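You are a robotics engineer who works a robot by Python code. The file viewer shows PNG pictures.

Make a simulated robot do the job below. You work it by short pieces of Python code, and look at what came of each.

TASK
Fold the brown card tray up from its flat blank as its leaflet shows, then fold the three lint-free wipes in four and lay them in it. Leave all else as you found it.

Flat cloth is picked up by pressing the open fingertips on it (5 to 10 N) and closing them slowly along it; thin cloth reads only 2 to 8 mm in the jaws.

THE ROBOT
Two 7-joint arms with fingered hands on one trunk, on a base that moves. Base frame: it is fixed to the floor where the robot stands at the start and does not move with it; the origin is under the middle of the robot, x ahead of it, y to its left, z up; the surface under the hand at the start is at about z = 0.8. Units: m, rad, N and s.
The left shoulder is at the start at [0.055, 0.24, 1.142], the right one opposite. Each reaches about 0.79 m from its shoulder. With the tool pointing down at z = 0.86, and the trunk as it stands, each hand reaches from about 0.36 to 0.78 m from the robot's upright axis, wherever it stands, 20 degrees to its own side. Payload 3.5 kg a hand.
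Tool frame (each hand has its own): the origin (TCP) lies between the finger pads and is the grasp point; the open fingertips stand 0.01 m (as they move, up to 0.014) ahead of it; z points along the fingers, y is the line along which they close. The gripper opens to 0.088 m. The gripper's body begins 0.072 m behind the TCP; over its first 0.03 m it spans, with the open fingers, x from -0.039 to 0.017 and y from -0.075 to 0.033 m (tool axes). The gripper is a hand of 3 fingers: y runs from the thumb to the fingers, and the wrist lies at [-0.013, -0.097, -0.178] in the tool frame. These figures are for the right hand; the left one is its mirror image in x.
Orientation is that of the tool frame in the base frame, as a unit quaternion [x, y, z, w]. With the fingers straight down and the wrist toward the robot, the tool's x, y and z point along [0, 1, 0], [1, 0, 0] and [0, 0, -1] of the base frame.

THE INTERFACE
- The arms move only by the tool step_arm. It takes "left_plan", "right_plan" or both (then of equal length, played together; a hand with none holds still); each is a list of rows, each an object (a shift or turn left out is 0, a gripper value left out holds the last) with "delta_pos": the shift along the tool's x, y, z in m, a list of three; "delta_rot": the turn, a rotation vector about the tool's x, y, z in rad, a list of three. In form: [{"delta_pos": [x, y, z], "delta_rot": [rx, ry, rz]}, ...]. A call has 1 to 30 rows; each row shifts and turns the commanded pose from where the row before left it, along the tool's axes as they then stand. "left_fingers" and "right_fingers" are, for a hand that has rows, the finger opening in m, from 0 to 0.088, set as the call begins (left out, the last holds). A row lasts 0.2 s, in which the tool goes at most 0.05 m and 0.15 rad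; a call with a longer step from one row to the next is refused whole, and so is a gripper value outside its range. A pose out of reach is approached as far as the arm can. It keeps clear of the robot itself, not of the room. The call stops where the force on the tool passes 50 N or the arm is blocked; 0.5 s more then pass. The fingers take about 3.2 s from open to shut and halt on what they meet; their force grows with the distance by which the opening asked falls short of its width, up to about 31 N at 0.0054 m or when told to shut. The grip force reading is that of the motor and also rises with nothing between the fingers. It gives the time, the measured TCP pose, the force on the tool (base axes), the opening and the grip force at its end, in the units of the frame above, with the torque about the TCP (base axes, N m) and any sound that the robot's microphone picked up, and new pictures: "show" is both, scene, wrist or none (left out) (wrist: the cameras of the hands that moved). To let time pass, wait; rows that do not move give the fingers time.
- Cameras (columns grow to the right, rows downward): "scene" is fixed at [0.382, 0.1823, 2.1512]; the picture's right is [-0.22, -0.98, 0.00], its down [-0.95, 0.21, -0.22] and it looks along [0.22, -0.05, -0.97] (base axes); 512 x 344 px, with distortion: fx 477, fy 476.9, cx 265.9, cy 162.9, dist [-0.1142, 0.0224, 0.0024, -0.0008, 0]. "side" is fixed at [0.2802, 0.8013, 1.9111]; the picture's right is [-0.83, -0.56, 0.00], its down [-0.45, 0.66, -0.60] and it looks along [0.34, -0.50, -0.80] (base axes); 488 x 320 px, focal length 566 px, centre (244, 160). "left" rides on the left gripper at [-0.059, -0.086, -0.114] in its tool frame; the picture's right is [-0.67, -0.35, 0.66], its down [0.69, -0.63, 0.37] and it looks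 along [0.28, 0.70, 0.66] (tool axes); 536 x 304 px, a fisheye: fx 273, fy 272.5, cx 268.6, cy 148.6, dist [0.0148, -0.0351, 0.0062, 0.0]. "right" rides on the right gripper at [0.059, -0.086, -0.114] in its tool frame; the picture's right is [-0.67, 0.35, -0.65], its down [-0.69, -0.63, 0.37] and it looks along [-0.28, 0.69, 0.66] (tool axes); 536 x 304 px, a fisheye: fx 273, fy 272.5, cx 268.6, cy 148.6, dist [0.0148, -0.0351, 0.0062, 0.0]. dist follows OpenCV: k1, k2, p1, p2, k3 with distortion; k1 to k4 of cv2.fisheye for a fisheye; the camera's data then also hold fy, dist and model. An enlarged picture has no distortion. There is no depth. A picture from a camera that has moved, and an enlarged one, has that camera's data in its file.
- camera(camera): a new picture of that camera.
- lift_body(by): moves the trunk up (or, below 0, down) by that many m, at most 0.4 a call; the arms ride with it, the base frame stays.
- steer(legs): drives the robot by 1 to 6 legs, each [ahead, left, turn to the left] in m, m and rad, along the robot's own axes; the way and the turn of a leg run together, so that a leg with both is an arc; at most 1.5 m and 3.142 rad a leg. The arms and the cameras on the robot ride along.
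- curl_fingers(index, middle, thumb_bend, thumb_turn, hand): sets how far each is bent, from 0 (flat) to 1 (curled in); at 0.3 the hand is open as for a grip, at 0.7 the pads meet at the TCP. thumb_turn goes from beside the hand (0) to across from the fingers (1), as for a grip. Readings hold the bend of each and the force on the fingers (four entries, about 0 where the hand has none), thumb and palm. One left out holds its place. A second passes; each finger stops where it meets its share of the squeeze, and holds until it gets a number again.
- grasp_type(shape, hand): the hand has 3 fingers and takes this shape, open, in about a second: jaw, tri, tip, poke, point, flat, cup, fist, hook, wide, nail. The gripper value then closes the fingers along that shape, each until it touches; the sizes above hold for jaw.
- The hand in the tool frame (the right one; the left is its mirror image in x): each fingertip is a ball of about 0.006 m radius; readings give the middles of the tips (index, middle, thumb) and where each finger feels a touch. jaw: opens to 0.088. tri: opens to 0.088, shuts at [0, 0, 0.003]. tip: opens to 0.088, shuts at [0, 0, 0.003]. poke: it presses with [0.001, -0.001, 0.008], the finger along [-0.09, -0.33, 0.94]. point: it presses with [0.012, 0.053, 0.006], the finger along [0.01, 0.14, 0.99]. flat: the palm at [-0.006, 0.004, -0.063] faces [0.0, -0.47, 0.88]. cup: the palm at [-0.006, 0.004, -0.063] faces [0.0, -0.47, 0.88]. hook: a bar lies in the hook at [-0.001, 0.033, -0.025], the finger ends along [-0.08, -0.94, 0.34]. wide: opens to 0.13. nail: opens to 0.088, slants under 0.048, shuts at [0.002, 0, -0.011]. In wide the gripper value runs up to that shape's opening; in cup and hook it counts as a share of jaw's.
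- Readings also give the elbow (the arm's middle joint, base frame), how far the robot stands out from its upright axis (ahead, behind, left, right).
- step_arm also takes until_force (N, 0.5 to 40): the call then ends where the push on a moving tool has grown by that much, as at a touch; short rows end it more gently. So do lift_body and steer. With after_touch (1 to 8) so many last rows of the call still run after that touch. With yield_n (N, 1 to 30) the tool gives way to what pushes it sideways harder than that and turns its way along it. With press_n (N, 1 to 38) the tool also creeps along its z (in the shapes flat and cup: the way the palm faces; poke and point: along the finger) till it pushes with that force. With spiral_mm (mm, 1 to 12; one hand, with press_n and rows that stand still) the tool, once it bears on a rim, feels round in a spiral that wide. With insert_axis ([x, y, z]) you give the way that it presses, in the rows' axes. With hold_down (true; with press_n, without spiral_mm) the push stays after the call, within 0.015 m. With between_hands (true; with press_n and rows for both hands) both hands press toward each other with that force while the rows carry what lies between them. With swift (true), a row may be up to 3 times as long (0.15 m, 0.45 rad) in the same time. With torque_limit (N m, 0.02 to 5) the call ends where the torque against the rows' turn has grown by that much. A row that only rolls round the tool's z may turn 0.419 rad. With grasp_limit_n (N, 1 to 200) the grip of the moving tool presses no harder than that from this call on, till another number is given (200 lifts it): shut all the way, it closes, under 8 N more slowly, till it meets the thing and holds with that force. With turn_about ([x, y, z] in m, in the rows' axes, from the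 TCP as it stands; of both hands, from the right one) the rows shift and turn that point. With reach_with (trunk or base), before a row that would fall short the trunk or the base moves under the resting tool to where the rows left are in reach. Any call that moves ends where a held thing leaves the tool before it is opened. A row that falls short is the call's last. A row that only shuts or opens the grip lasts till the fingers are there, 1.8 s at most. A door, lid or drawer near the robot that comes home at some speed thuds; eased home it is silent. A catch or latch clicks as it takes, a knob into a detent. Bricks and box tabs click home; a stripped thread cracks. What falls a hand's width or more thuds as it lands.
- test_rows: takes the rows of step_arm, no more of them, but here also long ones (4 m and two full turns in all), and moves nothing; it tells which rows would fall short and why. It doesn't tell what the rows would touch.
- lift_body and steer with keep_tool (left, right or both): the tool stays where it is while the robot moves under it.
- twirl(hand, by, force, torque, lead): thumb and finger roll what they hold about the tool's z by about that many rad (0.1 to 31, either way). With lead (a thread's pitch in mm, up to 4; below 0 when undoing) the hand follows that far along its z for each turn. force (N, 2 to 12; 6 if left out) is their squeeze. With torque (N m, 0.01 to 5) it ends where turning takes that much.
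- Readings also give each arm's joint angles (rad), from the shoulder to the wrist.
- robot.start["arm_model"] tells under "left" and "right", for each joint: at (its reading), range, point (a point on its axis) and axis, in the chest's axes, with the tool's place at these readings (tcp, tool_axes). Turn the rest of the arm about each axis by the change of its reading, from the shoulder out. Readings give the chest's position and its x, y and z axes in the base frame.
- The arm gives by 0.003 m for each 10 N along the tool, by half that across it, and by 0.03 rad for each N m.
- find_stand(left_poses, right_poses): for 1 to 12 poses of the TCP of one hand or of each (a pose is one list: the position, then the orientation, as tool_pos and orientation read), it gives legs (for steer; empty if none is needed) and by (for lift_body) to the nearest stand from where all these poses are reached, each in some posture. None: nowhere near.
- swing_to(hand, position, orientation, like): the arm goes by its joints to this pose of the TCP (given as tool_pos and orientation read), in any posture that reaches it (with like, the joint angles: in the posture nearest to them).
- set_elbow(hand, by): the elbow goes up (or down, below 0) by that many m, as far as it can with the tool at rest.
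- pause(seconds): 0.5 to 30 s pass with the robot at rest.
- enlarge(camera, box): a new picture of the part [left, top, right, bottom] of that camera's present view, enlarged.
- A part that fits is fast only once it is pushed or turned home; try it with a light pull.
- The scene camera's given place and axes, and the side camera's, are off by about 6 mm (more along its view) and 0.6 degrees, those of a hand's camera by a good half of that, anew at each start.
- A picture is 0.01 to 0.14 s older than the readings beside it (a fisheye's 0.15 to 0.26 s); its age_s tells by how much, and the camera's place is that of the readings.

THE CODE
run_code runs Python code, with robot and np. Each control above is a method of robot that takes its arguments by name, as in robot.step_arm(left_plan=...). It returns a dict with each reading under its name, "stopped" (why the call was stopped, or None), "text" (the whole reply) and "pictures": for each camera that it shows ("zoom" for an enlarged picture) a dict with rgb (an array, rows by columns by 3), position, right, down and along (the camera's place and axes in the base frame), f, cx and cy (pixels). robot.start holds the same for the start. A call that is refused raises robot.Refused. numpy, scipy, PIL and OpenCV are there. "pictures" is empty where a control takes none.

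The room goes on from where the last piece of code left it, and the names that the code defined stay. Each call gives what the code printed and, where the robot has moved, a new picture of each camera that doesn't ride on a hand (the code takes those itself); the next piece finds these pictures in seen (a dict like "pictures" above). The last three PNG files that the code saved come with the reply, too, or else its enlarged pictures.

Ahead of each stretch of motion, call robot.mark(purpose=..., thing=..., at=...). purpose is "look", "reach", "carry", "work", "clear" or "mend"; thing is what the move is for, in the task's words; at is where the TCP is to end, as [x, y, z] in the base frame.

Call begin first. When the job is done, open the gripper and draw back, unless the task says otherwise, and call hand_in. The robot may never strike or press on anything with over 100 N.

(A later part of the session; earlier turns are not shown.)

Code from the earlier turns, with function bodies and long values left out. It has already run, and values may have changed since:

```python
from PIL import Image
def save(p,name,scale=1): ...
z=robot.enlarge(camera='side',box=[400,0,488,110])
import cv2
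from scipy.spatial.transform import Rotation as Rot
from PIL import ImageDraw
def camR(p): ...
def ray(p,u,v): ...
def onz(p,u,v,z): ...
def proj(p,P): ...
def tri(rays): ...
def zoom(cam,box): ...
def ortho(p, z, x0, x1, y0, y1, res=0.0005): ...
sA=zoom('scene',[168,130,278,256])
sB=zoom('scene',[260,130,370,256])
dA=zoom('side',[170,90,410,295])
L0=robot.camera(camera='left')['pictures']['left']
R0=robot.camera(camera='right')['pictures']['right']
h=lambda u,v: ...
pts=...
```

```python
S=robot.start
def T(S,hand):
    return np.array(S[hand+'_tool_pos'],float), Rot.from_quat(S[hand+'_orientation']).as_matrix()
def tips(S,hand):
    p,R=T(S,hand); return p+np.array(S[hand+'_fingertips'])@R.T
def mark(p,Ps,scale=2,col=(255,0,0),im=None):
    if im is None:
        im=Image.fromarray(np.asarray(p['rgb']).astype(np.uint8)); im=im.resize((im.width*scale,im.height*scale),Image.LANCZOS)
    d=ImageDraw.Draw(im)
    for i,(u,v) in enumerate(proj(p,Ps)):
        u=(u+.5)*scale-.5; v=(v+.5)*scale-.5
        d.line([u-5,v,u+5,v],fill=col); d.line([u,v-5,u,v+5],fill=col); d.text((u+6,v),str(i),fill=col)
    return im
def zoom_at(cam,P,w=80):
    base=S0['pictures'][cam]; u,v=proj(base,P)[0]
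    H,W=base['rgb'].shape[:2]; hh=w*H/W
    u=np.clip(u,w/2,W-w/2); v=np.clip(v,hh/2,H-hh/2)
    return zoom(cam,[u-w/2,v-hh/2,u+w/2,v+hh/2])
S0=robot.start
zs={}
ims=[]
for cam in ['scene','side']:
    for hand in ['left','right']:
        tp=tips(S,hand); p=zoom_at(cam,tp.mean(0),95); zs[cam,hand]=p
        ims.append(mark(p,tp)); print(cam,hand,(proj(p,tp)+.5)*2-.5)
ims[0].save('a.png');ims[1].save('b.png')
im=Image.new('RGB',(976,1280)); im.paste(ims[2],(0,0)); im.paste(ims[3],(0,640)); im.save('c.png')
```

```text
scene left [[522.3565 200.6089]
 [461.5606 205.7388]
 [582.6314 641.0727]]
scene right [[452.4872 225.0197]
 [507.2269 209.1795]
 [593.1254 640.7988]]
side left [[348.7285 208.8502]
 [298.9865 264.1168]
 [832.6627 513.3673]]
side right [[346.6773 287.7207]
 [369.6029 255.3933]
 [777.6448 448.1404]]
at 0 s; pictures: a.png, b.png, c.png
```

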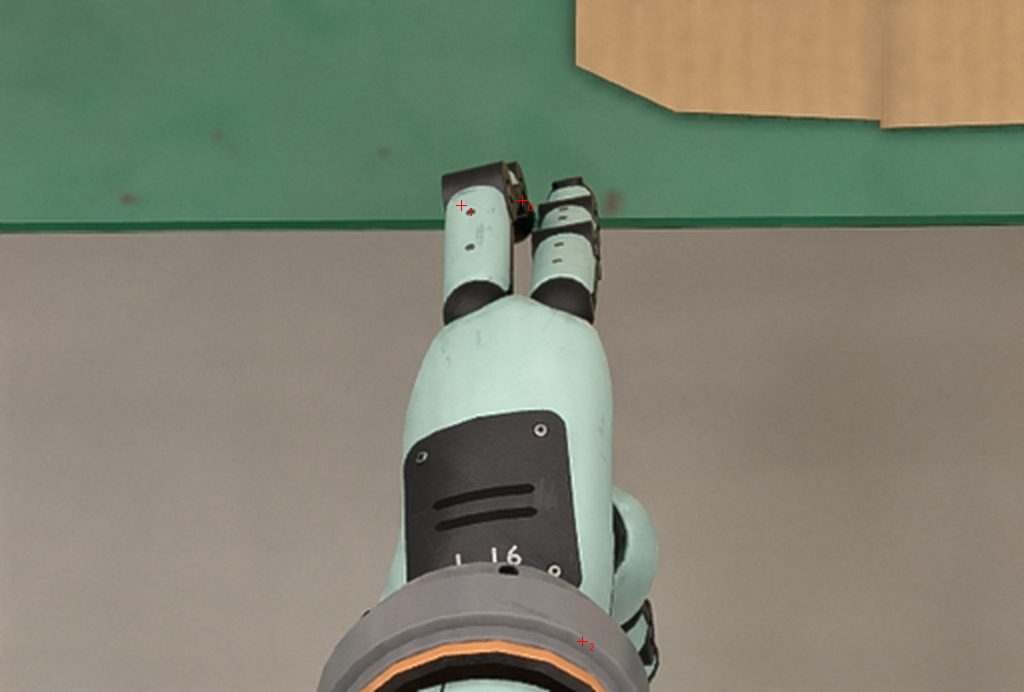

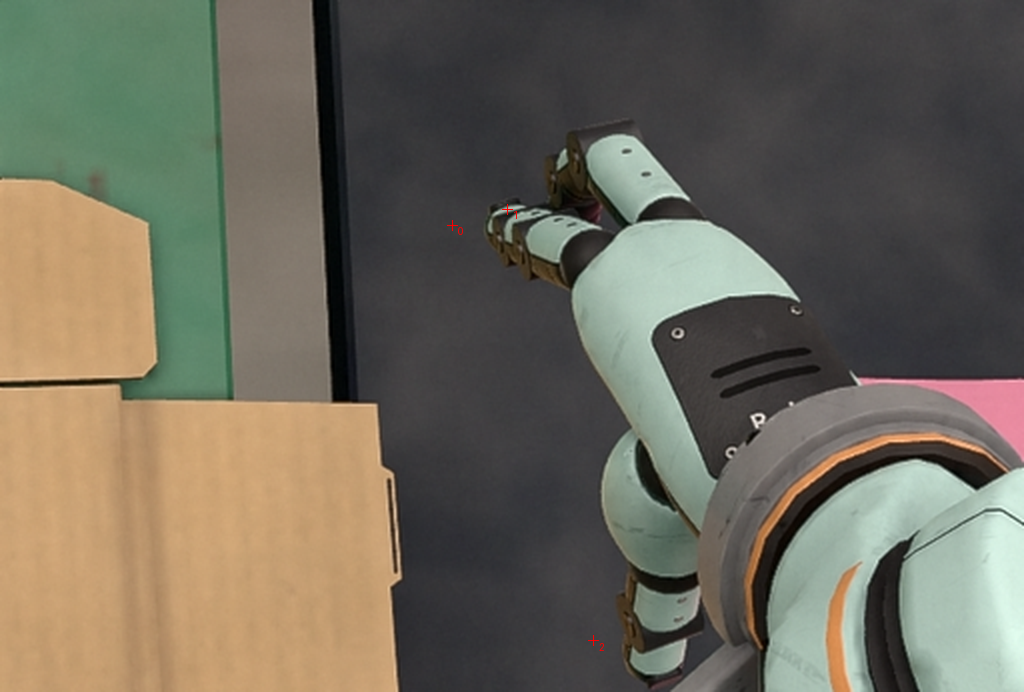

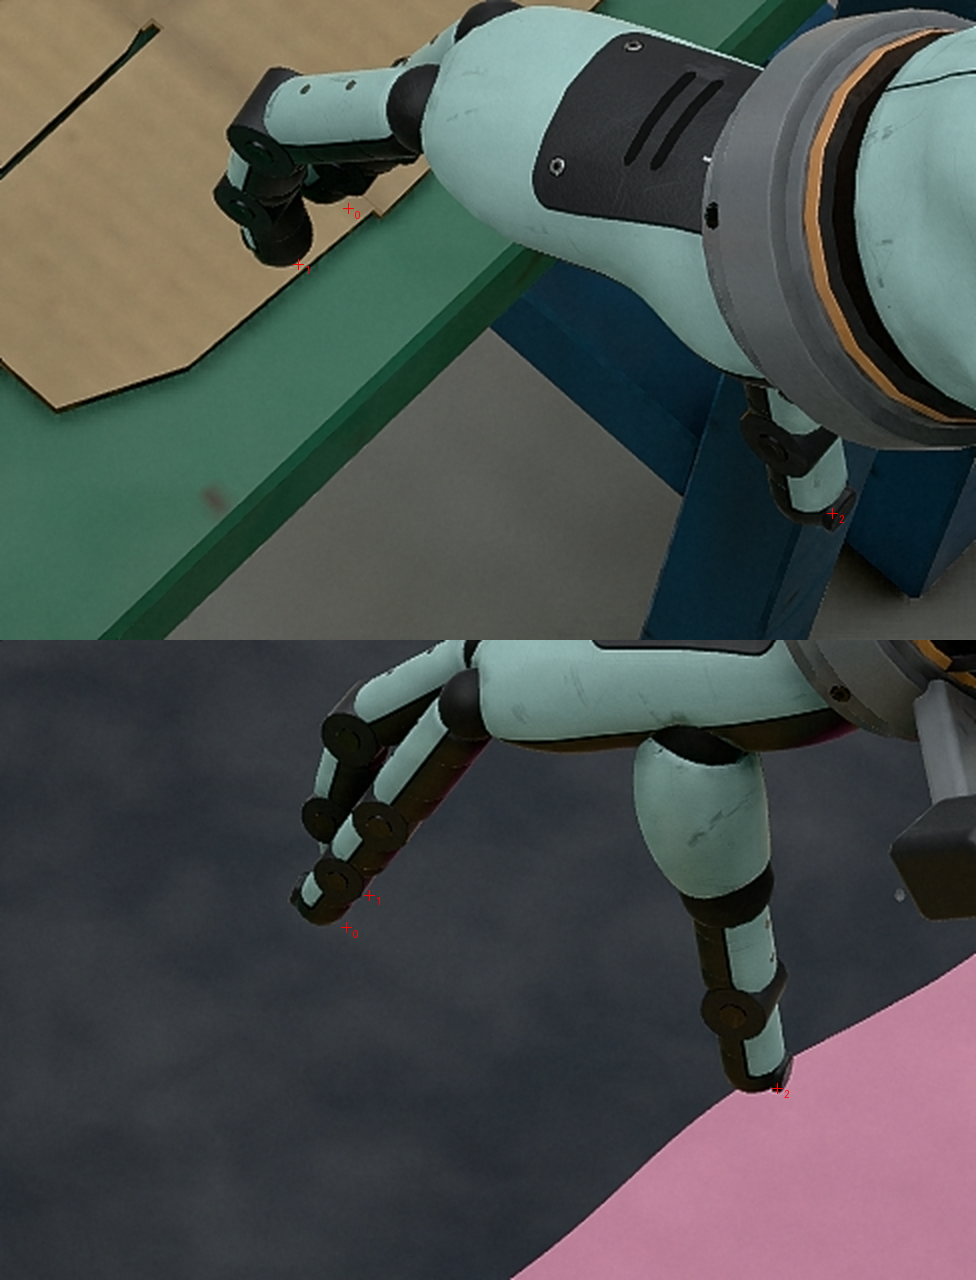

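```python
from scipy.optimize import least_squares
CAMS=['scene','side','left','right']
corr={c:np.zeros(6) for c in CAMS}
def fixcam(p,cam,c=None):
    c=corr[cam] if c is None else c
    R=camR(p); U,_,Vt=np.linalg.svd(R); R=U@Vt
    q=dict(p); q['position']=np.array(p['position'])+R.T@c[:3]
    R2=Rot.from_rotvec(c[3:]).as_matrix()@R
    q['right'],q['down'],q['along']=R2
    return q
camof={id(sA):'scene',id(sB):'scene',id(dA):'side',id(L0):'left',id(R0):'right'}
OBS=[] # (name,cam,pic,u,v,sigma_px)
for k,v in pts.items():
    for p,u,w in v: OBS.append((k,camof[id(p)],p,*h(u,w),1.0))
KNOWN=[]
for (cam,hand),uv in {('scene','left'):[(570,210),(508,217),(630,652)],('scene','right'):[(503,230),None,(648,655)],('side','left'):[(330,182),(281,238),(812,495)],('side','right'):[(322,262),None,(755,425)]}.items():
    for P,x in zip(tips(S,hand),uv):
        if x: KNOWN.append((P,cam,zs[cam,hand],*h(*x),4.0))
def bundle(OBS,KNOWN,planar=(),zknown=None):
    names=sorted({o[0] for o in OBS})
    P0=np.array([tri([ray(fixcam(o[2],o[1]),o[3],o[4]) for o in OBS if o[0]==n])[0] for n in names])
    sig={'scene':[.004,.004,.008,.007,.007,.007],'side':[.004,.004,.008,.007,.007,.007],'left':[.0025]*3+[.005]*3,'right':[.0025]*3+[.005]*3}
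    def f(x):
        c={k:x[6*i:6*i+6] for i,k in enumerate(CAMS)}; P=x[25:].reshape(-1,3); r=[]
        for k in CAMS: r+=list(c[k]/sig[k])
        for n,cam,p,u,v,s in OBS: r+=list((proj(fixcam(p,cam,c[cam]),P[names.index(n)])[0]-[u,v])/s)
        for Q,cam,p,u,v,s in KNOWN: r+=list((proj(fixcam(p,cam,c[cam]),Q)[0]-[u,v])/s)
        for n in planar: r.append((P[names.index(n),2]-x[24])/0.0005)
        if zknown: r.append((x[24]-zknown)/0.0005)
        return np.array(r)
    x0=np.r_[np.concatenate([corr[c] for c in CAMS]),0.845,P0.ravel()]
    s=least_squares(f,x0,x_scale=0.005,loss='soft_l1',f_scale=2)
    for i,k in enumerate(CAMS): corr[k]=s.x[6*i:6*i+6]
    return dict(zip(names,s.x[25:].reshape(-1,3))),s.x[24],s
PL=[k for k in pts if k[:3] in('slo','cut')]
P3,zc,s=bundle(OBS,KNOWN,PL)
print(corr,zc,np.sqrt(np.mean(s.fun**2)),np.abs(s.fun).max())
for k in P3: print(k,P3[k])
```

```text
{'scene': array([-0.0025, -0.0002,  0.0046, -0.0016,  0.0072,  0.0005]), 'side': array([-0.0009, -0.001 , -0.0016,  0.005 , -0.0043, -0.001 ]), 'left': array([-0.0028, -0.0017, -0.0009, -0.0038,  0.0036,  0.    ]), 'right': array([ 0.0011, -0.0014,  0.0021, -0.0002, -0.0034, -0.0013])} 0.8549776941290561 0.3631677119253619 1.329743953544508
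cutLF [0.6971 0.2456 0.855 ]
cutLN [0.5331 0.2772 0.8549]
cutRF [0.6525 0.0078 0.855 ]
cutRN [0.4882 0.0384 0.855 ]
endLF [0.7142 0.3785 0.8544]
endLN [0.5655 0.4057 0.8543]
endRF [ 0.6198 -0.1215  0.8553]
endRN [ 0.4701 -0.0931  0.8567]
slotLF [0.6568 0.2495 0.855 ]
slotLN [0.5717 0.2653 0.855 ]
slotRF [0.6134 0.0196 0.855 ]
slotRN [0.5282 0.0357 0.855 ]
spot [0.6622 0.4302 0.8536]
tableNR [ 0.3819 -0.0344  0.8457]
at 0 s; pictures: none, as the robot has not moved
```

```python
C0=np.mean([P3[k] for k in PL],0)
ev=(P3['cutLF']+P3['cutLN']+P3['slotLF']+P3['slotLN']-P3['cutRF']-P3['cutRN']-P3['slotRF']-P3['slotRN']); ev[2]=0; ev/=np.linalg.norm(ev)
eu=np.array([ev[1],-ev[0],0]); yaw0=np.arctan2(eu[1],eu[0]); print(C0,np.degrees(yaw0))
def loc(P): d=np.array(P)-C0; return np.array([d@eu,d@ev,P[2]])
fA=fixcam(sA,'scene'); fB=fixcam(sB,'scene')
for n,p,u,v in [('wallF_L',fA,517,74),('wallF_R',fA,984,60),('wallN_L',fA,523,644),('wallN_R',fA,1014,629),('earLF top0',fA,517,78),('earLF top1',fA,414,87),('earLF tip1',fA,366,111),('earLF tip2',fA,366,184),('earLF bot',fA,374,191),('earLN',fA,373,527),('earLN tip',fA,365,535),('earLN tip2',fA,365,612),('earLN top1',fA,416,635),('endwallLF',fA,387,195),('endwallLN',fA,387,521),('innerLF',fA,387,203),('crease2',fA,373,360),('crease1',fA,385,360),('creaseL',fA,513,360),('creaseF',fA,750,185),('creaseN',fA,760,510),('slot a',fA,520,234),('slot b',fA,530,300),('tab a',fA,247,248),('tab b',fA,247,302),('tab c',fA,245,420),('tab d',fA,245,474),('earcrease',fA,518,130),('tableNR',fB,696,685),('table R',fB,665,0),('table N',fA,0,688),('table N',fA,1000,688),('creaseR',fB,498,340),('crR1',fB,622,340),('crR2',fB,635,340)]:
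    P=onz(p,*h(u,v),0.855); print(n,P,loc(P))
for k in P3: print(k,loc(P3[k]))
sW=zoom('scene',[352,60,512,260]); dW=zoom('side',[330,0,488,160]); save(sW,'a.png',2); save(dW,'b.png',2)
z=zoom('scene',[345,165,385,205]); save(z,'c.png',2)
```

```text
[0.5926 0.1424 0.855 ] -10.666458685431968
wallF_L [0.7573 0.2338 0.855 ] [0.1449 0.1203 0.855 ]
wallF_R [ 0.7128 -0.0029  0.855 ] [ 0.1449 -0.1205  0.855 ]
wallN_L [0.4725 0.2871 0.855 ] [-0.1449  0.1199  0.855 ]
wallN_R [0.4281 0.0503 0.855 ] [-0.1447 -0.121   0.855 ]
earLF top0 [0.7552 0.2342 0.855 ] [0.1427 0.1203 0.855 ]
earLF top1 [0.7619 0.287  0.855 ] [0.1396 0.1734 0.855 ]
earLF tip1 [0.7547 0.3134 0.855 ] [0.1276 0.1981 0.855 ]
earLF tip2 [0.7168 0.3204 0.855 ] [0.089  0.1979 0.855 ]
earLF bot [0.7123 0.3171 0.855 ] [0.0853 0.1938 0.855 ]
earLN [0.5444 0.3486 0.855 ] [-0.0855  0.1937  0.855 ]
earLN tip [0.5414 0.3532 0.855 ] [-0.0894  0.1977  0.855 ]
earLN tip2 [0.5043 0.36   0.855 ] [-0.1271  0.1975  0.855 ]
earLN top1 [0.488  0.3376 0.855 ] [-0.139   0.1724  0.855 ]
endwallLF [0.7088 0.311  0.855 ] [0.083  0.1872 0.855 ]
endwallLN [0.5459 0.3413 0.855 ] [-0.0828  0.1868  0.855 ]
innerLF [0.7047 0.3117 0.855 ] [0.0788 0.1872 0.855 ]
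crease2 [0.6267 0.3334 0.855 ] [-0.0019  0.194   0.855 ]
crease1 [0.6254 0.3275 0.855 ] [-0.0021  0.188   0.855 ]
creaseL [0.6116 0.2646 0.855 ] [-0.004   0.1236  0.855 ]
creaseF [0.6741 0.129  0.855 ] [0.0825 0.0019 0.855 ]
creaseN [0.5116 0.1595 0.855 ] [-0.0828  0.0018  0.855 ]
slot a [0.6743 0.2486 0.855 ] [0.0606 0.1195 0.855 ]
slot b [0.6398 0.2503 0.855 ] [0.0264 0.1148 0.855 ]
tab a [0.697  0.3855 0.855 ] [0.0575 0.2583 0.855 ]
tab b [0.6695 0.3903 0.855 ] [0.0296 0.2579 0.855 ]
tab c [0.6106 0.4015 0.855 ] [-0.0303  0.258   0.855 ]
tab d [0.584  0.4062 0.855 ] [-0.0574  0.2576  0.855 ]
earcrease [0.728 0.239 0.855] [0.1151 0.12   0.855 ]
tableNR [ 0.3819 -0.0328  0.855 ] [-0.1746 -0.2112  0.855 ]
table R [ 0.7234 -0.105   0.855 ] [ 0.1743 -0.2189  0.855 ]
table N [0.5064 0.5413 0.855 ] [-0.1586  0.376   0.855 ]
table N [0.4019 0.0637 0.855 ] [-0.1729 -0.1127  0.855 ]
creaseR [0.5685 0.0215 0.855 ] [-0.0014 -0.1233  0.855 ]
crR1 [ 0.5551 -0.0394  0.855 ] [-0.0033 -0.1856  0.855 ]
crR2 [ 0.5537 -0.0458  0.855 ] [-0.0035 -0.1922  0.855 ]
cutLF [0.0836 0.1207 0.855 ]
cutLN [-0.0834  0.1215  0.8549]
cutRF [ 0.0837 -0.1212  0.855 ]
cutRN [-0.0834 -0.1215  0.855 ]
endLF [0.0757 0.2545 0.8544]
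endLN [-0.0754  0.2538  0.8543]
endRF [ 0.0755 -0.2543  0.8553]
endRN [-0.0769 -0.2541  0.8567]
slotLF [0.0432 0.1172 0.855 ]
slotLN [-0.0433  0.117   0.855 ]
slotRF [ 0.0432 -0.1169  0.855 ]
slotRN [-0.0436 -0.1168  0.855 ]
spot [0.015  0.2957 0.8536]
tableNR [-0.1744 -0.2127  0.8457]
at 0 s; pictures: a.png, b.png, c.png
```

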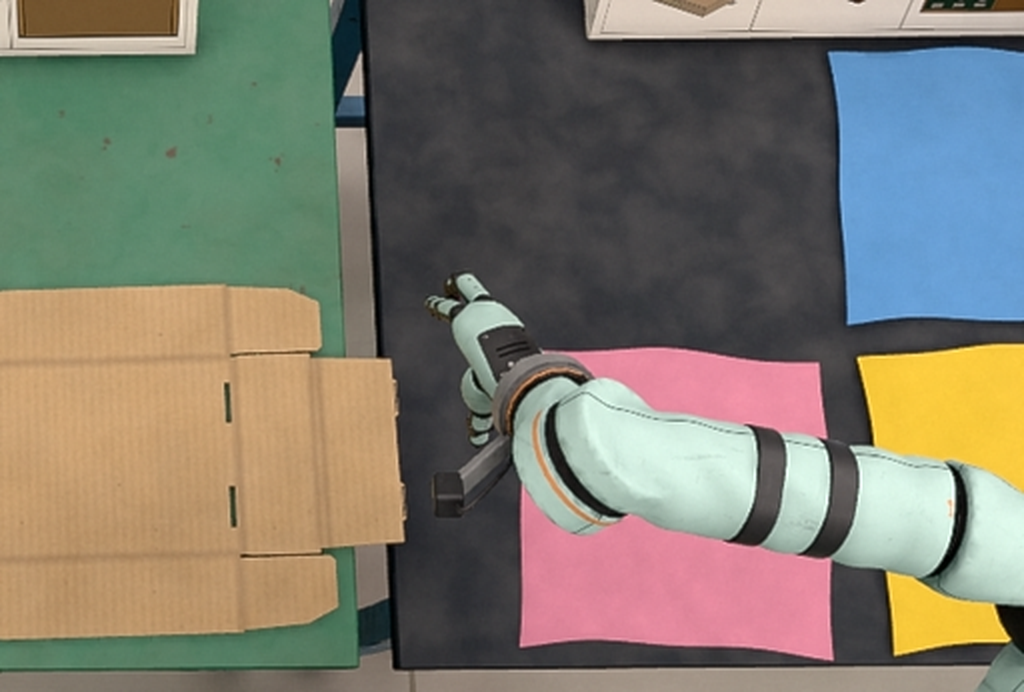

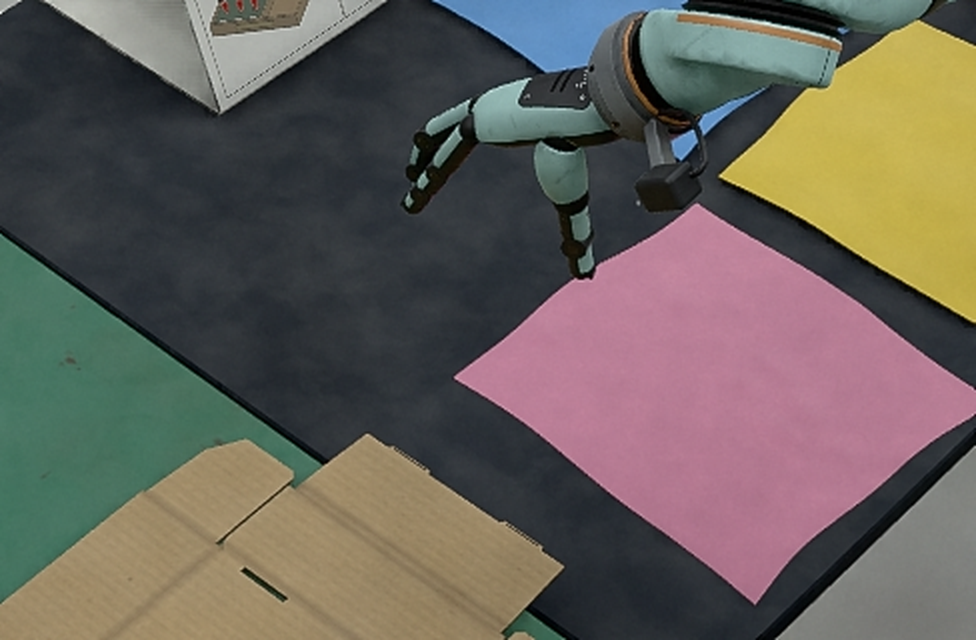

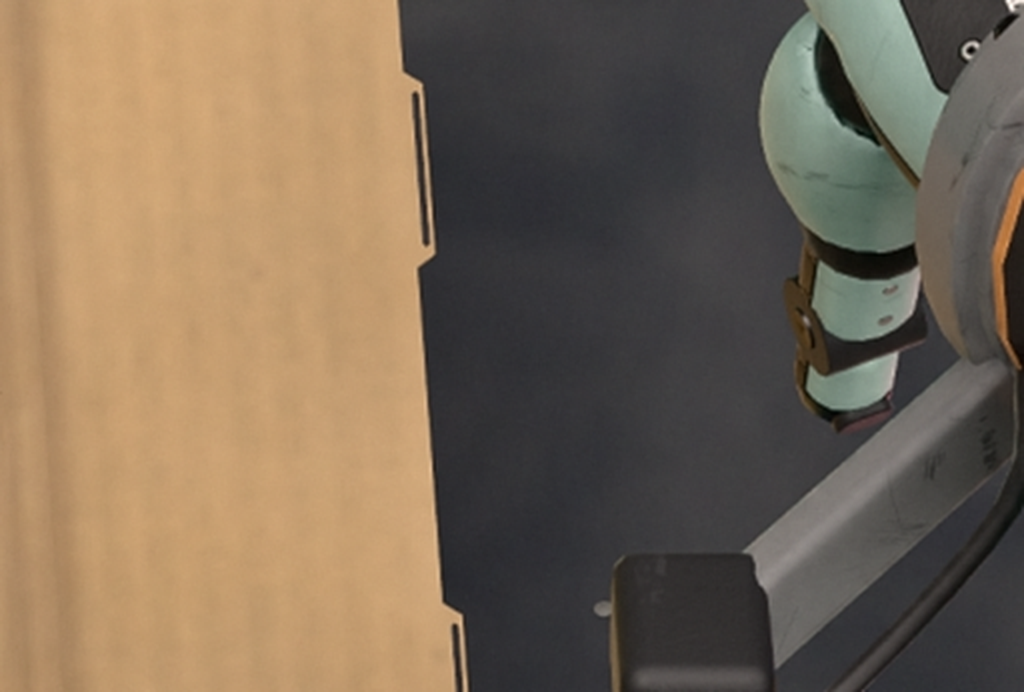

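```python
fW=fixcam(sW,'scene'); gW=fixcam(dW,'side')
for n,a,b in [('pinkNL',(520,646),(756,604)),('pinkFR',(820,363),(698,204)),('yelFL',(857,357),(719,177)),('blueNL',(847,325),(674,160)),('leaf2',(586,40),(219,113))]:
    P,e=tri([ray(fW,*h(*a)),ray(gW,*h(*b))]); print(n,P,e,loc(P))
gA=fixcam(dA,'side')
P,e=tri([ray(fB,*h(752,688)),ray(gA,*h(876,277))]); print('blackNL',P,e,loc(P))
sc=fixcam(S0['pictures']['scene'],'scene')
for n,u,v in [('greenNL',0,255.5),('greenNR',348,256),('greenFR',336,4),('greenFL',0,7),('leafL',156,74),('leafR',300,71.5),('white NR',85,248),('whiteFR',98,148),('orangeNR',97,132),('orangeFR',103,43)]:
    P=onz(sc,u,v,0.853); print(n,P,loc(P))
for n,u,v in [('blackNL',359,255),('blackNR',511,254),('blackFL',347,12)]:
    P=onz(sc,u,v,0.8); print(n,P,loc(P))
Image.fromarray(ortho(sc,0.853,0.1,1.2,-0.6,0.9,0.0015)).save('a.png')
z=zoom('side',[300,170,420,300]); save(z,'b.png',2)
```

```text
pinkNL [ 0.369  -0.1764  0.8028] [np.float64(0.0005441996221111132), np.float64(0.0005441996221111712)] [-0.1608 -0.3546  0.8028]
pinkFR [ 0.546  -0.496   0.8021] [np.float64(0.0007576845075524353), np.float64(0.0007576845075523999)] [ 0.0723 -0.636   0.8021]
yelFL [ 0.5439 -0.5269  0.8057] [np.float64(0.0006165506906840736), np.float64(0.0006165506906839808)] [ 0.076  -0.6668  0.8057]
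blueNL [ 0.576  -0.528   0.8041] [np.float64(0.002229280349282626), np.float64(0.002229280349282578)] [ 0.1077 -0.6619  0.8041]
leaf2 [ 0.8768 -0.3805  0.8097] [np.float64(0.00023529605454137445), np.float64(0.00023529605454143546)] [ 0.376  -0.4612  0.8097]
blackNL [ 0.3734 -0.0682  0.8078] [np.float64(0.0009307648867813316), np.float64(0.0009307648867813232)] [-0.1764 -0.2475  0.8078]
greenNL [0.579 0.906 0.853] [-0.1547  0.7479  0.853 ]
greenNR [ 0.3798 -0.0308  0.853 ] [-0.1771 -0.2096  0.853 ]
greenFR [ 1.1202 -0.1877  0.853 ] [ 0.5795 -0.2267  0.853 ]
greenFL [1.3602 0.8487 0.853 ] [0.6236 0.8361 0.853 ]
leafL [1.0095 0.3882 0.853 ] [0.3642 0.3187 0.853 ]
leafR [ 0.9241 -0.0268  0.853 ] [ 0.357  -0.1049  0.853 ]
white NR [0.5508 0.6623 0.853 ] [-0.1374  0.5032  0.853 ]
whiteFR [0.8229 0.5874 0.853 ] [0.1439 0.48   0.853 ]
orangeNR [0.8709 0.5842 0.853 ] [0.1917 0.4856 0.853 ]
orangeFR [1.1483 0.5318 0.853 ] [0.4739 0.4855 0.853 ]
blackNL [ 0.3755 -0.0704  0.8   ] [-0.174  -0.2493  0.8   ]
blackNR [ 0.278  -0.5009  0.8   ] [-0.1901 -0.6904  0.8   ]
blackFL [ 1.1151 -0.2299  0.8   ] [ 0.5823 -0.2692  0.8   ]
at 0 s; pictures: a.png, b.png
```

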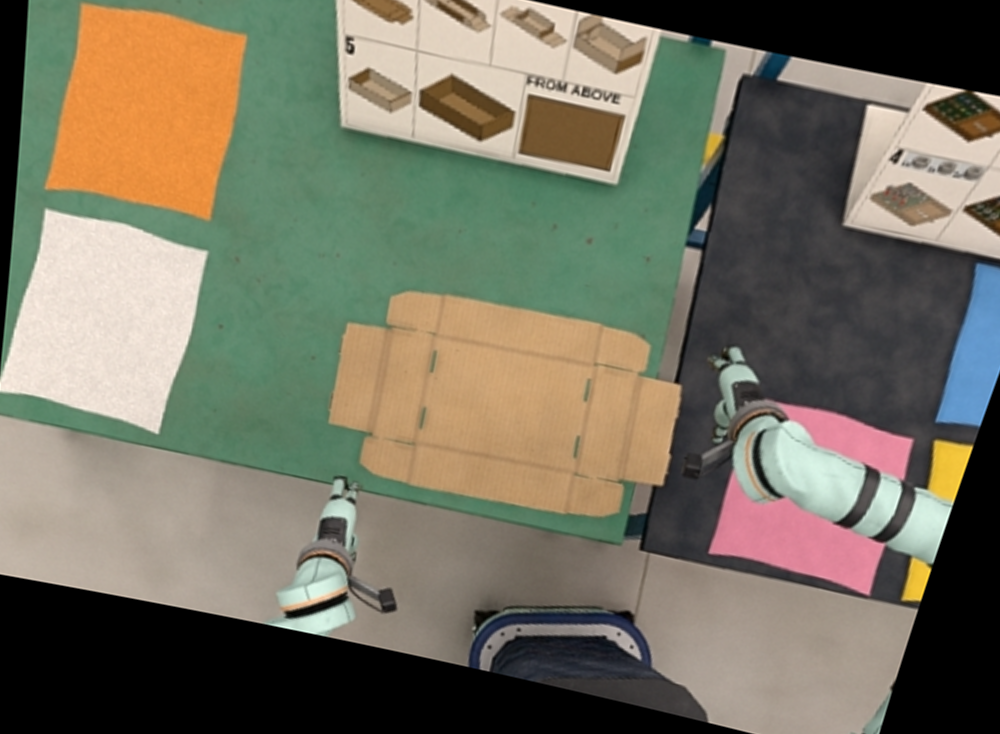

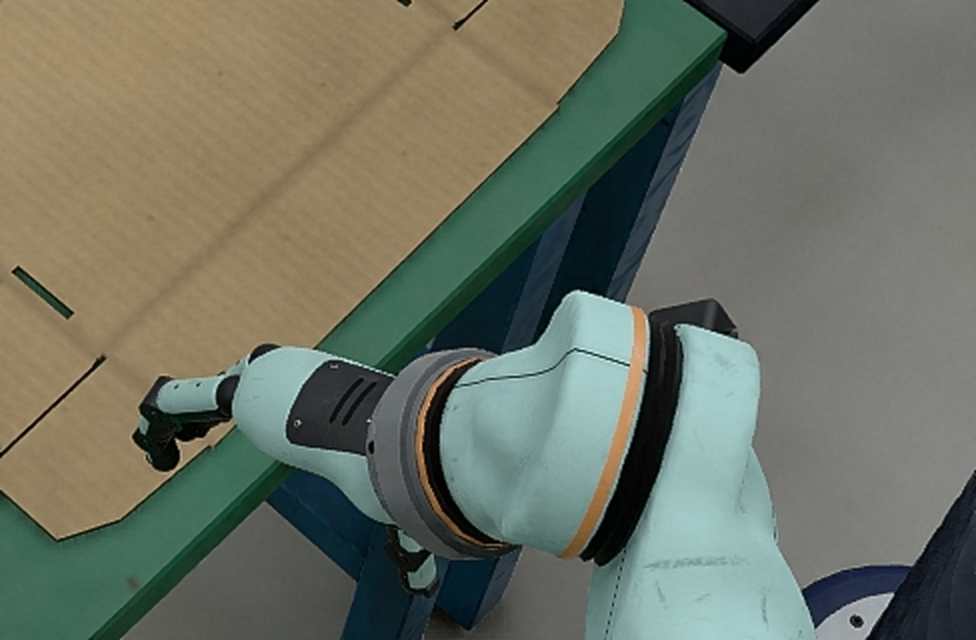

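```python
a=zoom('left',[280,220,380,304]); b=zoom('left',[200,105,300,185])
save(a,'a.png',2); save(b,'b.png',2)
c=zoom('side',[335,25,405,80]); save(c,'c.png',2)
print(mark(a,tips(S,'left')).size, (proj(fixcam(a,'left'),tips(S,'left'))+.5)*2, (proj(fixcam(b,'left'),tips(S,'left'))+.5)*2, a['f'])
print([m for m in dir(robot) if not m.startswith('_')])
```

```text
(1072, 1072) [[-142.8145 -627.9902]
 [-258.9172 -521.1506]
 [ 438.9952  641.3107]] [[ 689.9149  545.8511]
 [ 550.9576  673.722 ]
 [1386.2534 2065.0127]] 1193.3
['Refused', 'start']
at 0 s; pictures: a.png, b.png, c.png
```

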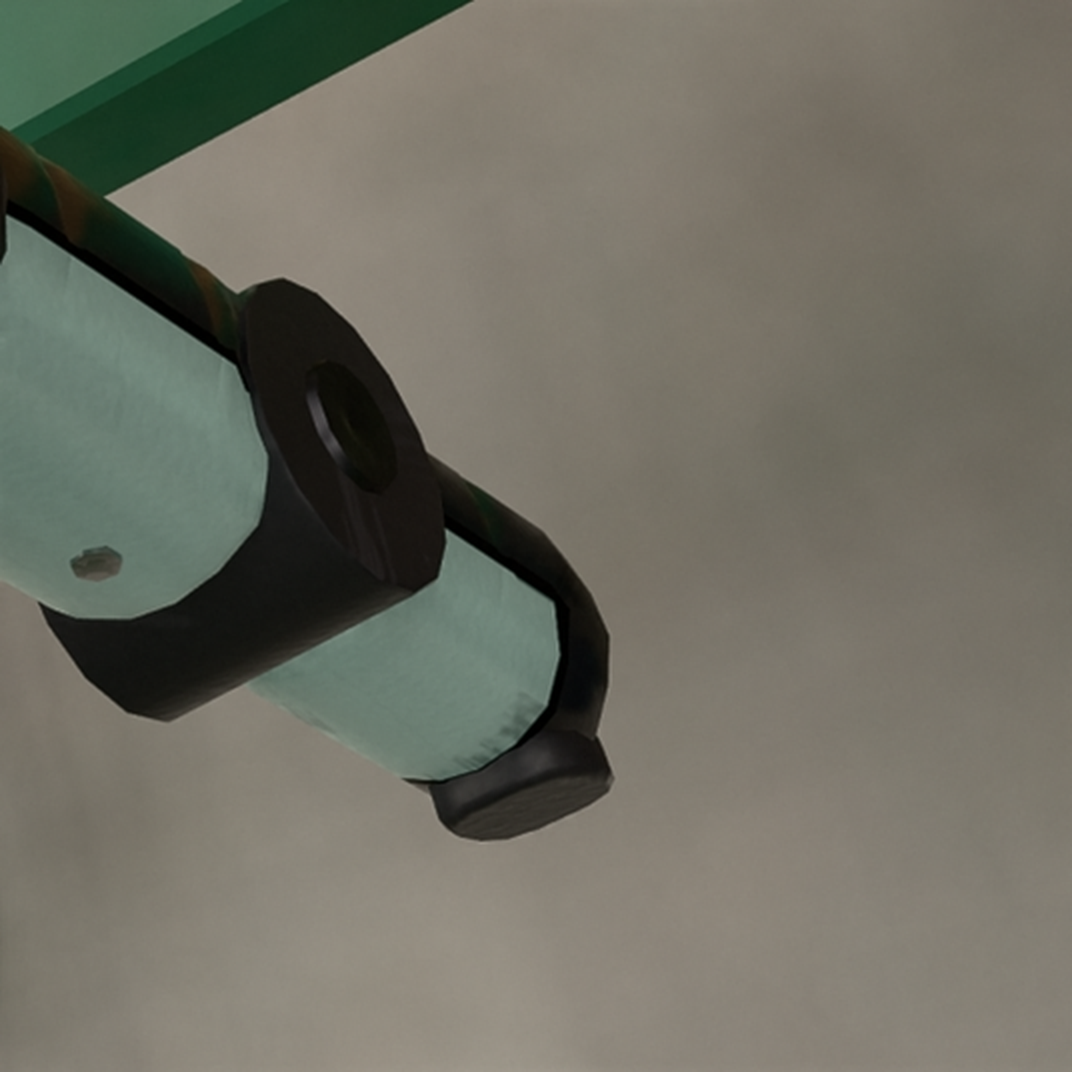

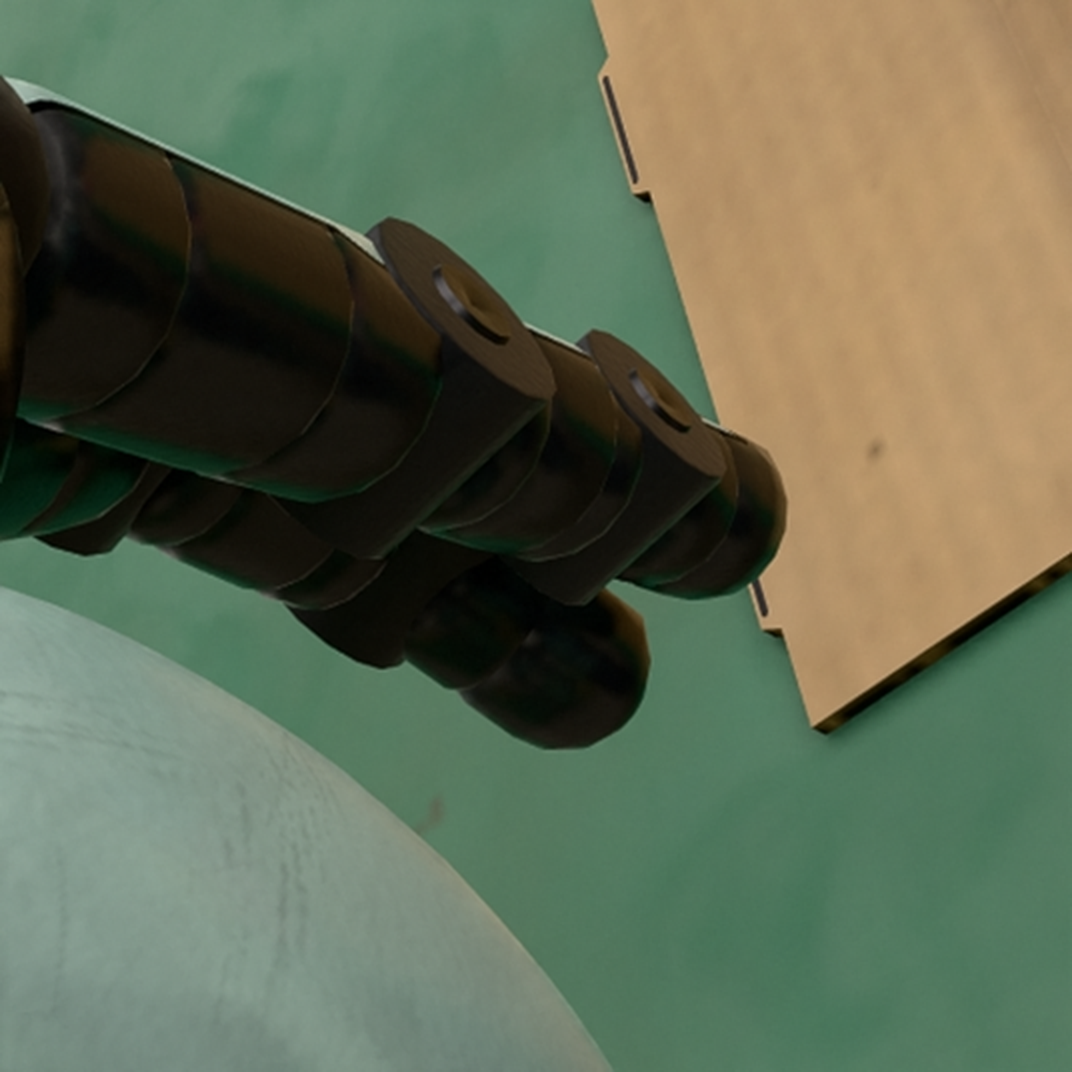

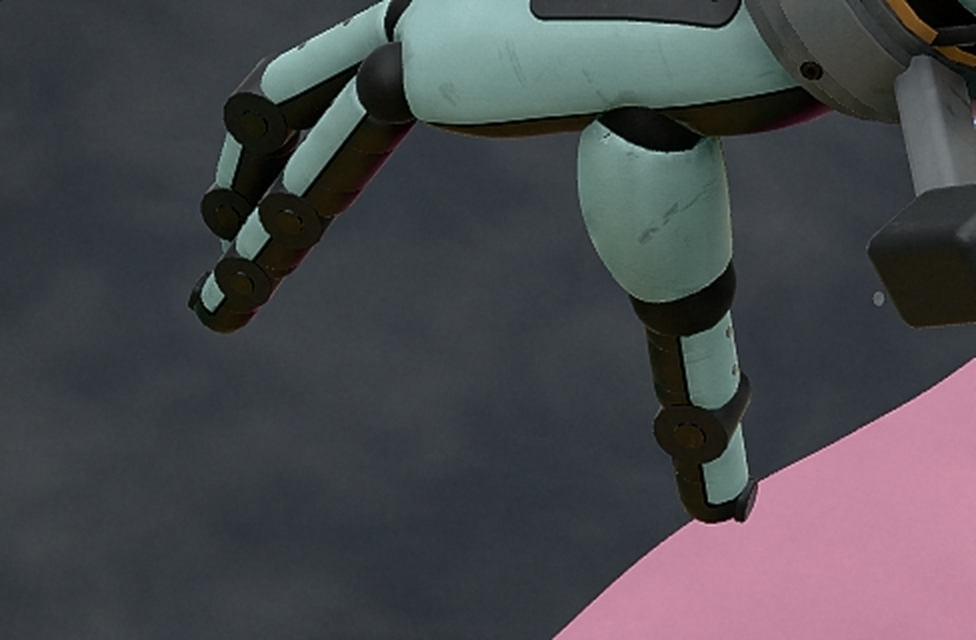

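```python
AM=robot.start['arm_model']
def fk(hand,q,full=False):
    m=AM[hand]; Rm=np.eye(3); t=np.zeros(3); pts_=[];ax=[]
    for i in range(7):
        a=np.array(m['axis'][i]); p=np.array(m['point'][i]); a=a/np.linalg.norm(a)
        pts_.append(Rm@p+t); ax.append(Rm@a)
        Ri=Rot.from_rotvec(a*(q[i]-m['at'][i])).as_matrix()
        t=Rm@(p-Ri@p)+t; Rm=Rm@Ri
    P=Rm@np.array(m['tcp'])+t; A=np.array(m['tool_axes']).T; U,_,Vt=np.linalg.svd(A); R=Rm@(U@Vt)
    return (P,R,np.array(pts_),np.array(ax)) if full else (P,R)
def chest(S): return np.array(S['chest position']),np.array(S['chest axes']).T
def ik(hand,P,R,q0,ch,iters=120,center=0.05):
    cp,cR=ch; P=cR.T@(P-cp); R=cR.T@R; q=np.array(q0,float); rg=np.array(AM[hand]['range']); mid=rg.mean(1); half=(rg[:,1]-rg[:,0])/2
    for it in range(iters):
        p,Rc,pp,ax=fk(hand,q,True)
        e=np.r_[P-p,0.3*Rot.from_matrix(R@Rc.T).as_rotvec()]
        J=np.vstack([np.cross(ax,p-pp).T,0.3*ax.T])
        Ji=J.T@np.linalg.inv(J@J.T+1e-4*np.eye(6))
        g=-((q-mid)/half)**5*center
        dq=Ji@e+(np.eye(7)-Ji@J)@g
        n=np.abs(dq).max()
        if n>0.2: dq*=0.2/n
        q=np.clip(q+dq,rg[:,0]+0.02,rg[:,1]-0.02)
        if n<2e-4: break
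    p,Rc,pp,ax=fk(hand,q,True)
    return q,np.linalg.norm(np.r_[P-p,0.3*Rot.from_matrix(R@Rc.T).as_rotvec()]),np.min(np.minimum(q-rg[:,0],rg[:,1]-q)),cp+cR@pp[3]
RD=np.array([[0,1,0],[1,0,0],[0,0,-1.]])
def ori(yaw=0,pitch=0,roll=0,base=None):
    # yaw about vertical (deg, in tray frame); pitch>0: fingers point forward(+y tool); roll>0: fingers point toward +x tool
    b=yaw0 if base is None else base
    return Rot.from_euler('z',b+np.radians(yaw)).as_matrix()@RD@Rot.from_euler('XY',[-np.radians(pitch),np.radians(roll)]).as_matrix()
def W(u,v,z): return np.array([*(C0+u*eu+v*ev)[:2],z])
print(ori(0,20,0)[:,2],ori(0,0,20)[:,2])
def chest_at(u,v,head=0,dz=0):
    cp,cR=chest(S0); Rz=Rot.from_euler('z',yaw0+np.radians(head)).as_matrix()
    return W(u,v,0)+Rz@cp+[0,0,dz],Rz@cR
tests={'right':[('far0',0.125,-0.07,0.865,0,-15),('far1',0.02,-0.07,0.92,0,-15),('near0',-0.125,-0.07,0.865,0,15),('near1',-0.02,-0.07,0.92,0,15),('hold',0,-0.06,0.86,70,0),('earF',0.09,-0.18,0.89,45,0),('earN',-0.09,-0.18,0.89,45,0),('flap',0,-0.24,0.86,90,15),('flapup',0,-0.10,0.99,90,0),('in',0,-0.11,0.88,90,0)],
'left':[('hold',0,0.08,0.86,-70,0),('earF',0.09,0.18,0.89,-45,0),('earN',-0.09,0.18,0.89,-45,0),('flap',0,0.24,0.865,-90,15),('flap70',0,0.24,0.865,-70,15),('flapup',0,0.1,0.99,-90,0),('in',0,0.11,0.88,-90,0)]}
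for bu in (-0.50,-0.54):
  ch=chest_at(bu,0)
  for hand in tests:
    q=S0[hand+'_joint angles']
    for n,u,v,z,ya,pi in tests[hand]:
        q,e,mg,el=ik(hand,W(u,v,z),ori(ya,pi),q,ch); print(bu,hand,n,q.round(2),'err %.4f margin %.2f'%(e,mg),loc(el).round(2))
```

```text
[ 0.3361 -0.0633 -0.9397] [ 0.0633  0.3361 -0.9397]
-0.5 right far0 [ 1.72  0.52 -1.79  1.07 -1.89  1.08 -2.43] err 0.0000 margin 0.57 [-0.12 -0.26  1.17]
-0.5 right far1 [ 1.91  0.77 -1.84  1.71 -2.05  1.17 -2.03] err 0.0000 margin 0.72 [-0.14 -0.31  1.24]
-0.5 right near0 [ 2.46 -0.1  -2.5   2.37 -2.84  1.35 -0.17] err 0.0228 margin 0.02 [-0.22 -0.05  1.29]
-0.5 right near1 [ 2.25  0.54 -2.32  2.18 -2.84  1.28 -0.94] err 0.0133 margin 0.02 [-0.16 -0.23  1.31]
-0.5 right hold [ 2.07  0.64 -2.44  1.69 -2.26 -0.22 -2.  ] err 0.0000 margin 0.12 [-0.14 -0.28  1.27]
-0.5 right earF [ 2.08  0.78 -2.55  1.5  -2.47 -0.27 -1.51] err 0.0180 margin 0.02 [-0.16 -0.32  1.28]
-0.5 right earN [ 1.61  1.42 -1.83  2.31 -2.44  0.62 -2.46] err 0.0000 margin 0.21 [-0.26 -0.48  1.21]
-0.5 right flap [ 1.    0.84 -0.74  0.9  -1.56  1.65 -2.98] err 0.6762 margin 0.02 [-0.21 -0.41  1.04]
-0.5 right flapup [ 1.45  0.94 -1.09  1.52 -1.57  1.38 -2.98] err 0.3965 margin 0.02 [-0.17 -0.39  1.15]
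-0.5 right in [ 1.29  0.88 -1.17  1.45 -1.57  1.19 -2.98] err 0.4230 margin 0.02 [-0.17 -0.39  1.1 ]
-0.5 left hold [ 0.88  0.68 -0.68  1.71  1.62 -1.42  0.06] err 0.0000 margin 0.81 [-0.22  0.38  0.99]
-0.5 left earF [ 0.93  0.78 -0.57  1.5   1.55 -1.38  0.22] err 0.0000 margin 1.01 [-0.21  0.4   1.02]
-0.5 left earN [ 0.57  1.11 -0.53  2.28  1.41 -1.34  0.66] err 0.0000 margin 0.23 [-0.31  0.49  1.02]
-0.5 left flap [ 0.68  0.82 -0.28  1.39  2.32 -1.78 -0.72] err 0.0000 margin 0.54 [-0.27  0.43  0.98]
-0.5 left flap70 [ 0.5   0.8  -0.15  1.63  2.01 -1.5  -0.5 ] err 0.0000 margin 0.85 [-0.31  0.44  0.96]
-0.5 left flapup [ 1.16  0.8  -0.64  1.64  2.19 -1.73 -0.11] err 0.0000 margin 0.67 [-0.18  0.39  1.07]
-0.5 left in [ 0.94  0.72 -0.64  1.58  1.98 -1.61 -0.32] err 0.0000 margin 0.88 [-0.21  0.38  1.01]
-0.54 right far0 [ 1.67  0.37 -1.73  0.69 -1.8   1.13 -2.72] err 0.0000 margin 0.29 [-0.16 -0.22  1.14]
-0.54 right far1 [ 1.89  0.71 -1.84  1.52 -1.97  1.14 -2.18] err 0.0000 margin 0.73 [-0.18 -0.3   1.23]
-0.54 right near0 [ 2.4   0.02 -2.55  2.27 -2.84  1.28 -0.28] err 0.0295 margin 0.02 [-0.24 -0.08  1.3 ]
-0.54 right near1 [ 2.12  0.64 -2.21  2.04 -2.84  1.25 -1.15] err 0.0067 margin 0.02 [-0.19 -0.27  1.29]
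-0.54 right hold [ 2.06  0.56 -2.5   1.5  -2.35 -0.38 -1.77] err 0.0000 margin 0.07 [-0.18 -0.25  1.26]
-0.54 right earF [ 2.01  0.7  -2.55  1.27 -2.58 -0.42 -1.28] err 0.0132 margin 0.02 [-0.18 -0.3   1.25]
-0.54 right earN [ 1.76  1.32 -1.99  2.15 -2.28  0.48 -2.48] err 0.0000 margin 0.36 [-0.28 -0.46  1.23]
-0.54 right flap [ 1.69  0.98 -2.28  1.16 -2.55 -1.21 -1.8 ] err 0.0000 margin 0.29 [-0.21 -0.4   1.19]
-0.54 right flapup [ 2.26  0.72 -2.51  1.43 -2.62 -0.94 -1.45] err 0.0000 margin 0.06 [-0.21 -0.29  1.32]
-0.54 right in [ 2.03  0.65 -2.51  1.37 -2.56 -0.8  -1.7 ] err 0.0000 margin 0.06 [-0.18 -0.28  1.26]
-0.54 left hold [ 0.94  0.6  -0.64  1.51  1.65 -1.45 -0.06] err 0.0000 margin 1.00 [-0.24  0.35  0.99]
-0.54 left earF [ 1.02  0.69 -0.54  1.27  1.56 -1.38  0.08] err 0.0000 margin 1.09 [-0.23  0.37  1.02]
-0.54 left earN [ 0.65  1.04 -0.54  2.13  1.46 -1.36  0.57] err 0.0000 margin 0.38 [-0.33  0.47  1.02]
-0.54 left flap [ 0.81  0.71 -0.25  1.16  2.29 -1.9  -0.75] err 0.0000 margin 0.57 [-0.27  0.4   0.99]
-0.54 left flap70 [ 0.63  0.71 -0.13  1.44  1.99 -1.6  -0.53] err 0.0000 margin 0.87 [-0.32  0.41  0.96]
-0.54 left flapup [ 1.2   0.7  -0.59  1.42  2.18 -1.82 -0.18] err 0.0000 margin 0.68 [-0.2   0.36  1.07]
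-0.54 left in [ 1.    0.61 -0.57  1.36  1.98 -1.71 -0.4 ] err 0.0000 margin 0.88 [-0.23  0.35  1.01]
at 0 s; pictures: none, as the robot has not moved
```

```python
LOG=[]
def upd(r,show=True,keys=None):
    global S
    S={**S,**{k:v for k,v in r.items() if k not in('pictures',)}}; LOG.append(r.get('text'))
    if show:
        print('t=%.1f stopped=%s'%(S['time'],r.get('stopped')))
        for hd in ('left','right'):
            p,R=T(S,hd); print(' ',hd,'loc',loc(p),'F',S[hd+'_contact_force'],'gap',S[hd+'_finger_gap'],'ff',S[hd+'_finger forces'],'q',np.round(S[hd+'_joint angles'],2))
        for ln in r['text'].split('\n'):
            if not(ln.startswith(('left_','right_','time:','trunk travel','robot x','stands out','chest '))): print('  >',ln)
    return r
def leg_to(x,y,hd):
    x0,y0,h0=S['robot x, y, heading']; th=hd-h0
    d=np.array([[np.cos(h0),np.sin(h0)],[-np.sin(h0),np.cos(h0)]])@[x-x0,y-y0]
    if abs(th)>1e-4:
        V=np.array([[np.sin(th),-(1-np.cos(th))],[1-np.cos(th),np.sin(th)]])/th; d=np.linalg.solve(V,d)
    return [float(d[0]),float(d[1]),float(th)]
def rows_from(p0,R0,poses):
    out=[]
    for p,R in poses:
        out.append({'delta_pos':[float(x) for x in R0.T@(p-p0)],'delta_rot':[float(x) for x in Rot.from_matrix(R0.T@R).as_rotvec()]}); p0,R0=p,R
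    return out
def interp(way,vmax=0.04,wmax=0.13,n=None,ease=True,blend=0.0):
    # way: list of (p,R) incl. start; returns poses (excl. start)
    P=[np.array(w[0],float) for w in way]; Rs=[w[1] for w in way]
    c=[max(np.linalg.norm(P[i+1]-P[i])/vmax,Rot.from_matrix(Rs[i].T@Rs[i+1]).magnitude()/wmax,1e-6) for i in range(len(P)-1)]
    cs=np.r_[0,np.cumsum(c)]; tot=cs[-1]
    if n is None: n=int(np.ceil(tot+(1 if ease and tot>1.5 else 0)))
    n=max(n,1); w=np.ones(n)
    if ease and n>=3: w[0]=w[-1]=0.5
    ts=np.cumsum(w)/w.sum()*tot
    def at(t):
        t=np.clip(t,0,tot); i=min(np.searchsorted(cs,t,side='right')-1,len(c)-1); a=(t-cs[i])/c[i]
        return P[i]+a*(P[i+1]-P[i]),Rs[i]@Rot.from_rotvec(a*Rot.from_matrix(Rs[i].T@Rs[i+1]).as_rotvec()).as_matrix()
    out=[]
    for t in ts:
        p,R=at(t); b=min(blend,t,tot-t)
        if b>1e-6: p=np.mean([at(t+s*b)[0] for s in np.linspace(-1,1,7)],0)
        out.append((p,R))
    return out
def plan(left=None,right=None,vmax=0.04,wmax=0.13,n=None,ease=True,blend=0.7):
    ways={hd:[T(S,hd)]+list(w) for hd,w in (('left',left),('right',right)) if w is not None}
    if n is None: n=max(len(interp(w,vmax,wmax,None,ease)) for w in ways.values())
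    return {hd+'_plan':rows_from(*w[0],interp(w,vmax,wmax,n,ease,blend)) for hd,w in ways.items()}
ZR={'delta_pos':[0,0,0],'delta_rot':[0,0,0]}
def go(left=None,right=None,vmax=0.04,wmax=0.13,n=None,ease=True,blend=0.7,hold=0,test=True,**kw):
    pl=plan(left,right,vmax,wmax,n,ease,blend)
    for k in pl: pl[k]+= [ZR]*hold
    if test:
        t=robot.test_rows(**pl)['text']
        if 'short' in t and not t.lower().startswith(('no row','all rows','every row')): print('TEST:',t[:700]); 
    return upd(robot.step_arm(**pl,**kw))
print('mirror check',fk('right',S0['left_joint angles'])[0],fk('left',S0['left_joint angles'])[0])
b=W(-0.53,0,0); lg=leg_to(b[0],b[1],yaw0); print(lg)
robot.mark(purpose='reach',thing='brown card tray blank',at=[float(x) for x in W(0,-0.07,0.87)])
r=upd(robot.steer(legs=[lg])); print(S['robot x, y, heading'],loc([*S['robot x, y, heading'][:2],0]))
print(robot.test_rows(**plan(left=[(W(0.125,0.075,0.93),ori(0,-15))]))['text'])
```

```text
mirror check [ 0.4117 -0.3549 -0.1009] [ 0.4115  0.3532 -0.1004]
[0.04721326983782486, 0.24933569119988344, -0.18516482358873396]
t=2.3 stopped=None
  left loc [-0.1222  0.3726  0.9854] F [-0.1, -0.2, 0.6] gap 0.0876 ff [0.0, 0.0, 0.0, 0.0, 0.1, 0.0] q [ 0.11  1.41  0.21  2.32  1.6  -1.59  1.23]
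  right loc [ 0.0346 -0.0994  1.0541] F [0.0, -3.0, -1.2] gap 0.0877 ff [0.0, 0.1, 0.0, 0.1, 0.0, 0.0] q [ 1.77  1.   -1.33  1.79 -2.42  1.58 -2.36]
[0.071, 0.2546, -0.187] [-0.5334  0.0137  0.    ]
every row is in reach
left fingertips at the last pose, as now bent (base frame): [[0.773, 0.178, 0.918], [0.776, 0.191, 0.917], [0.68, 0.2, 0.944]]
at 2 s; pictures: scene, side
```

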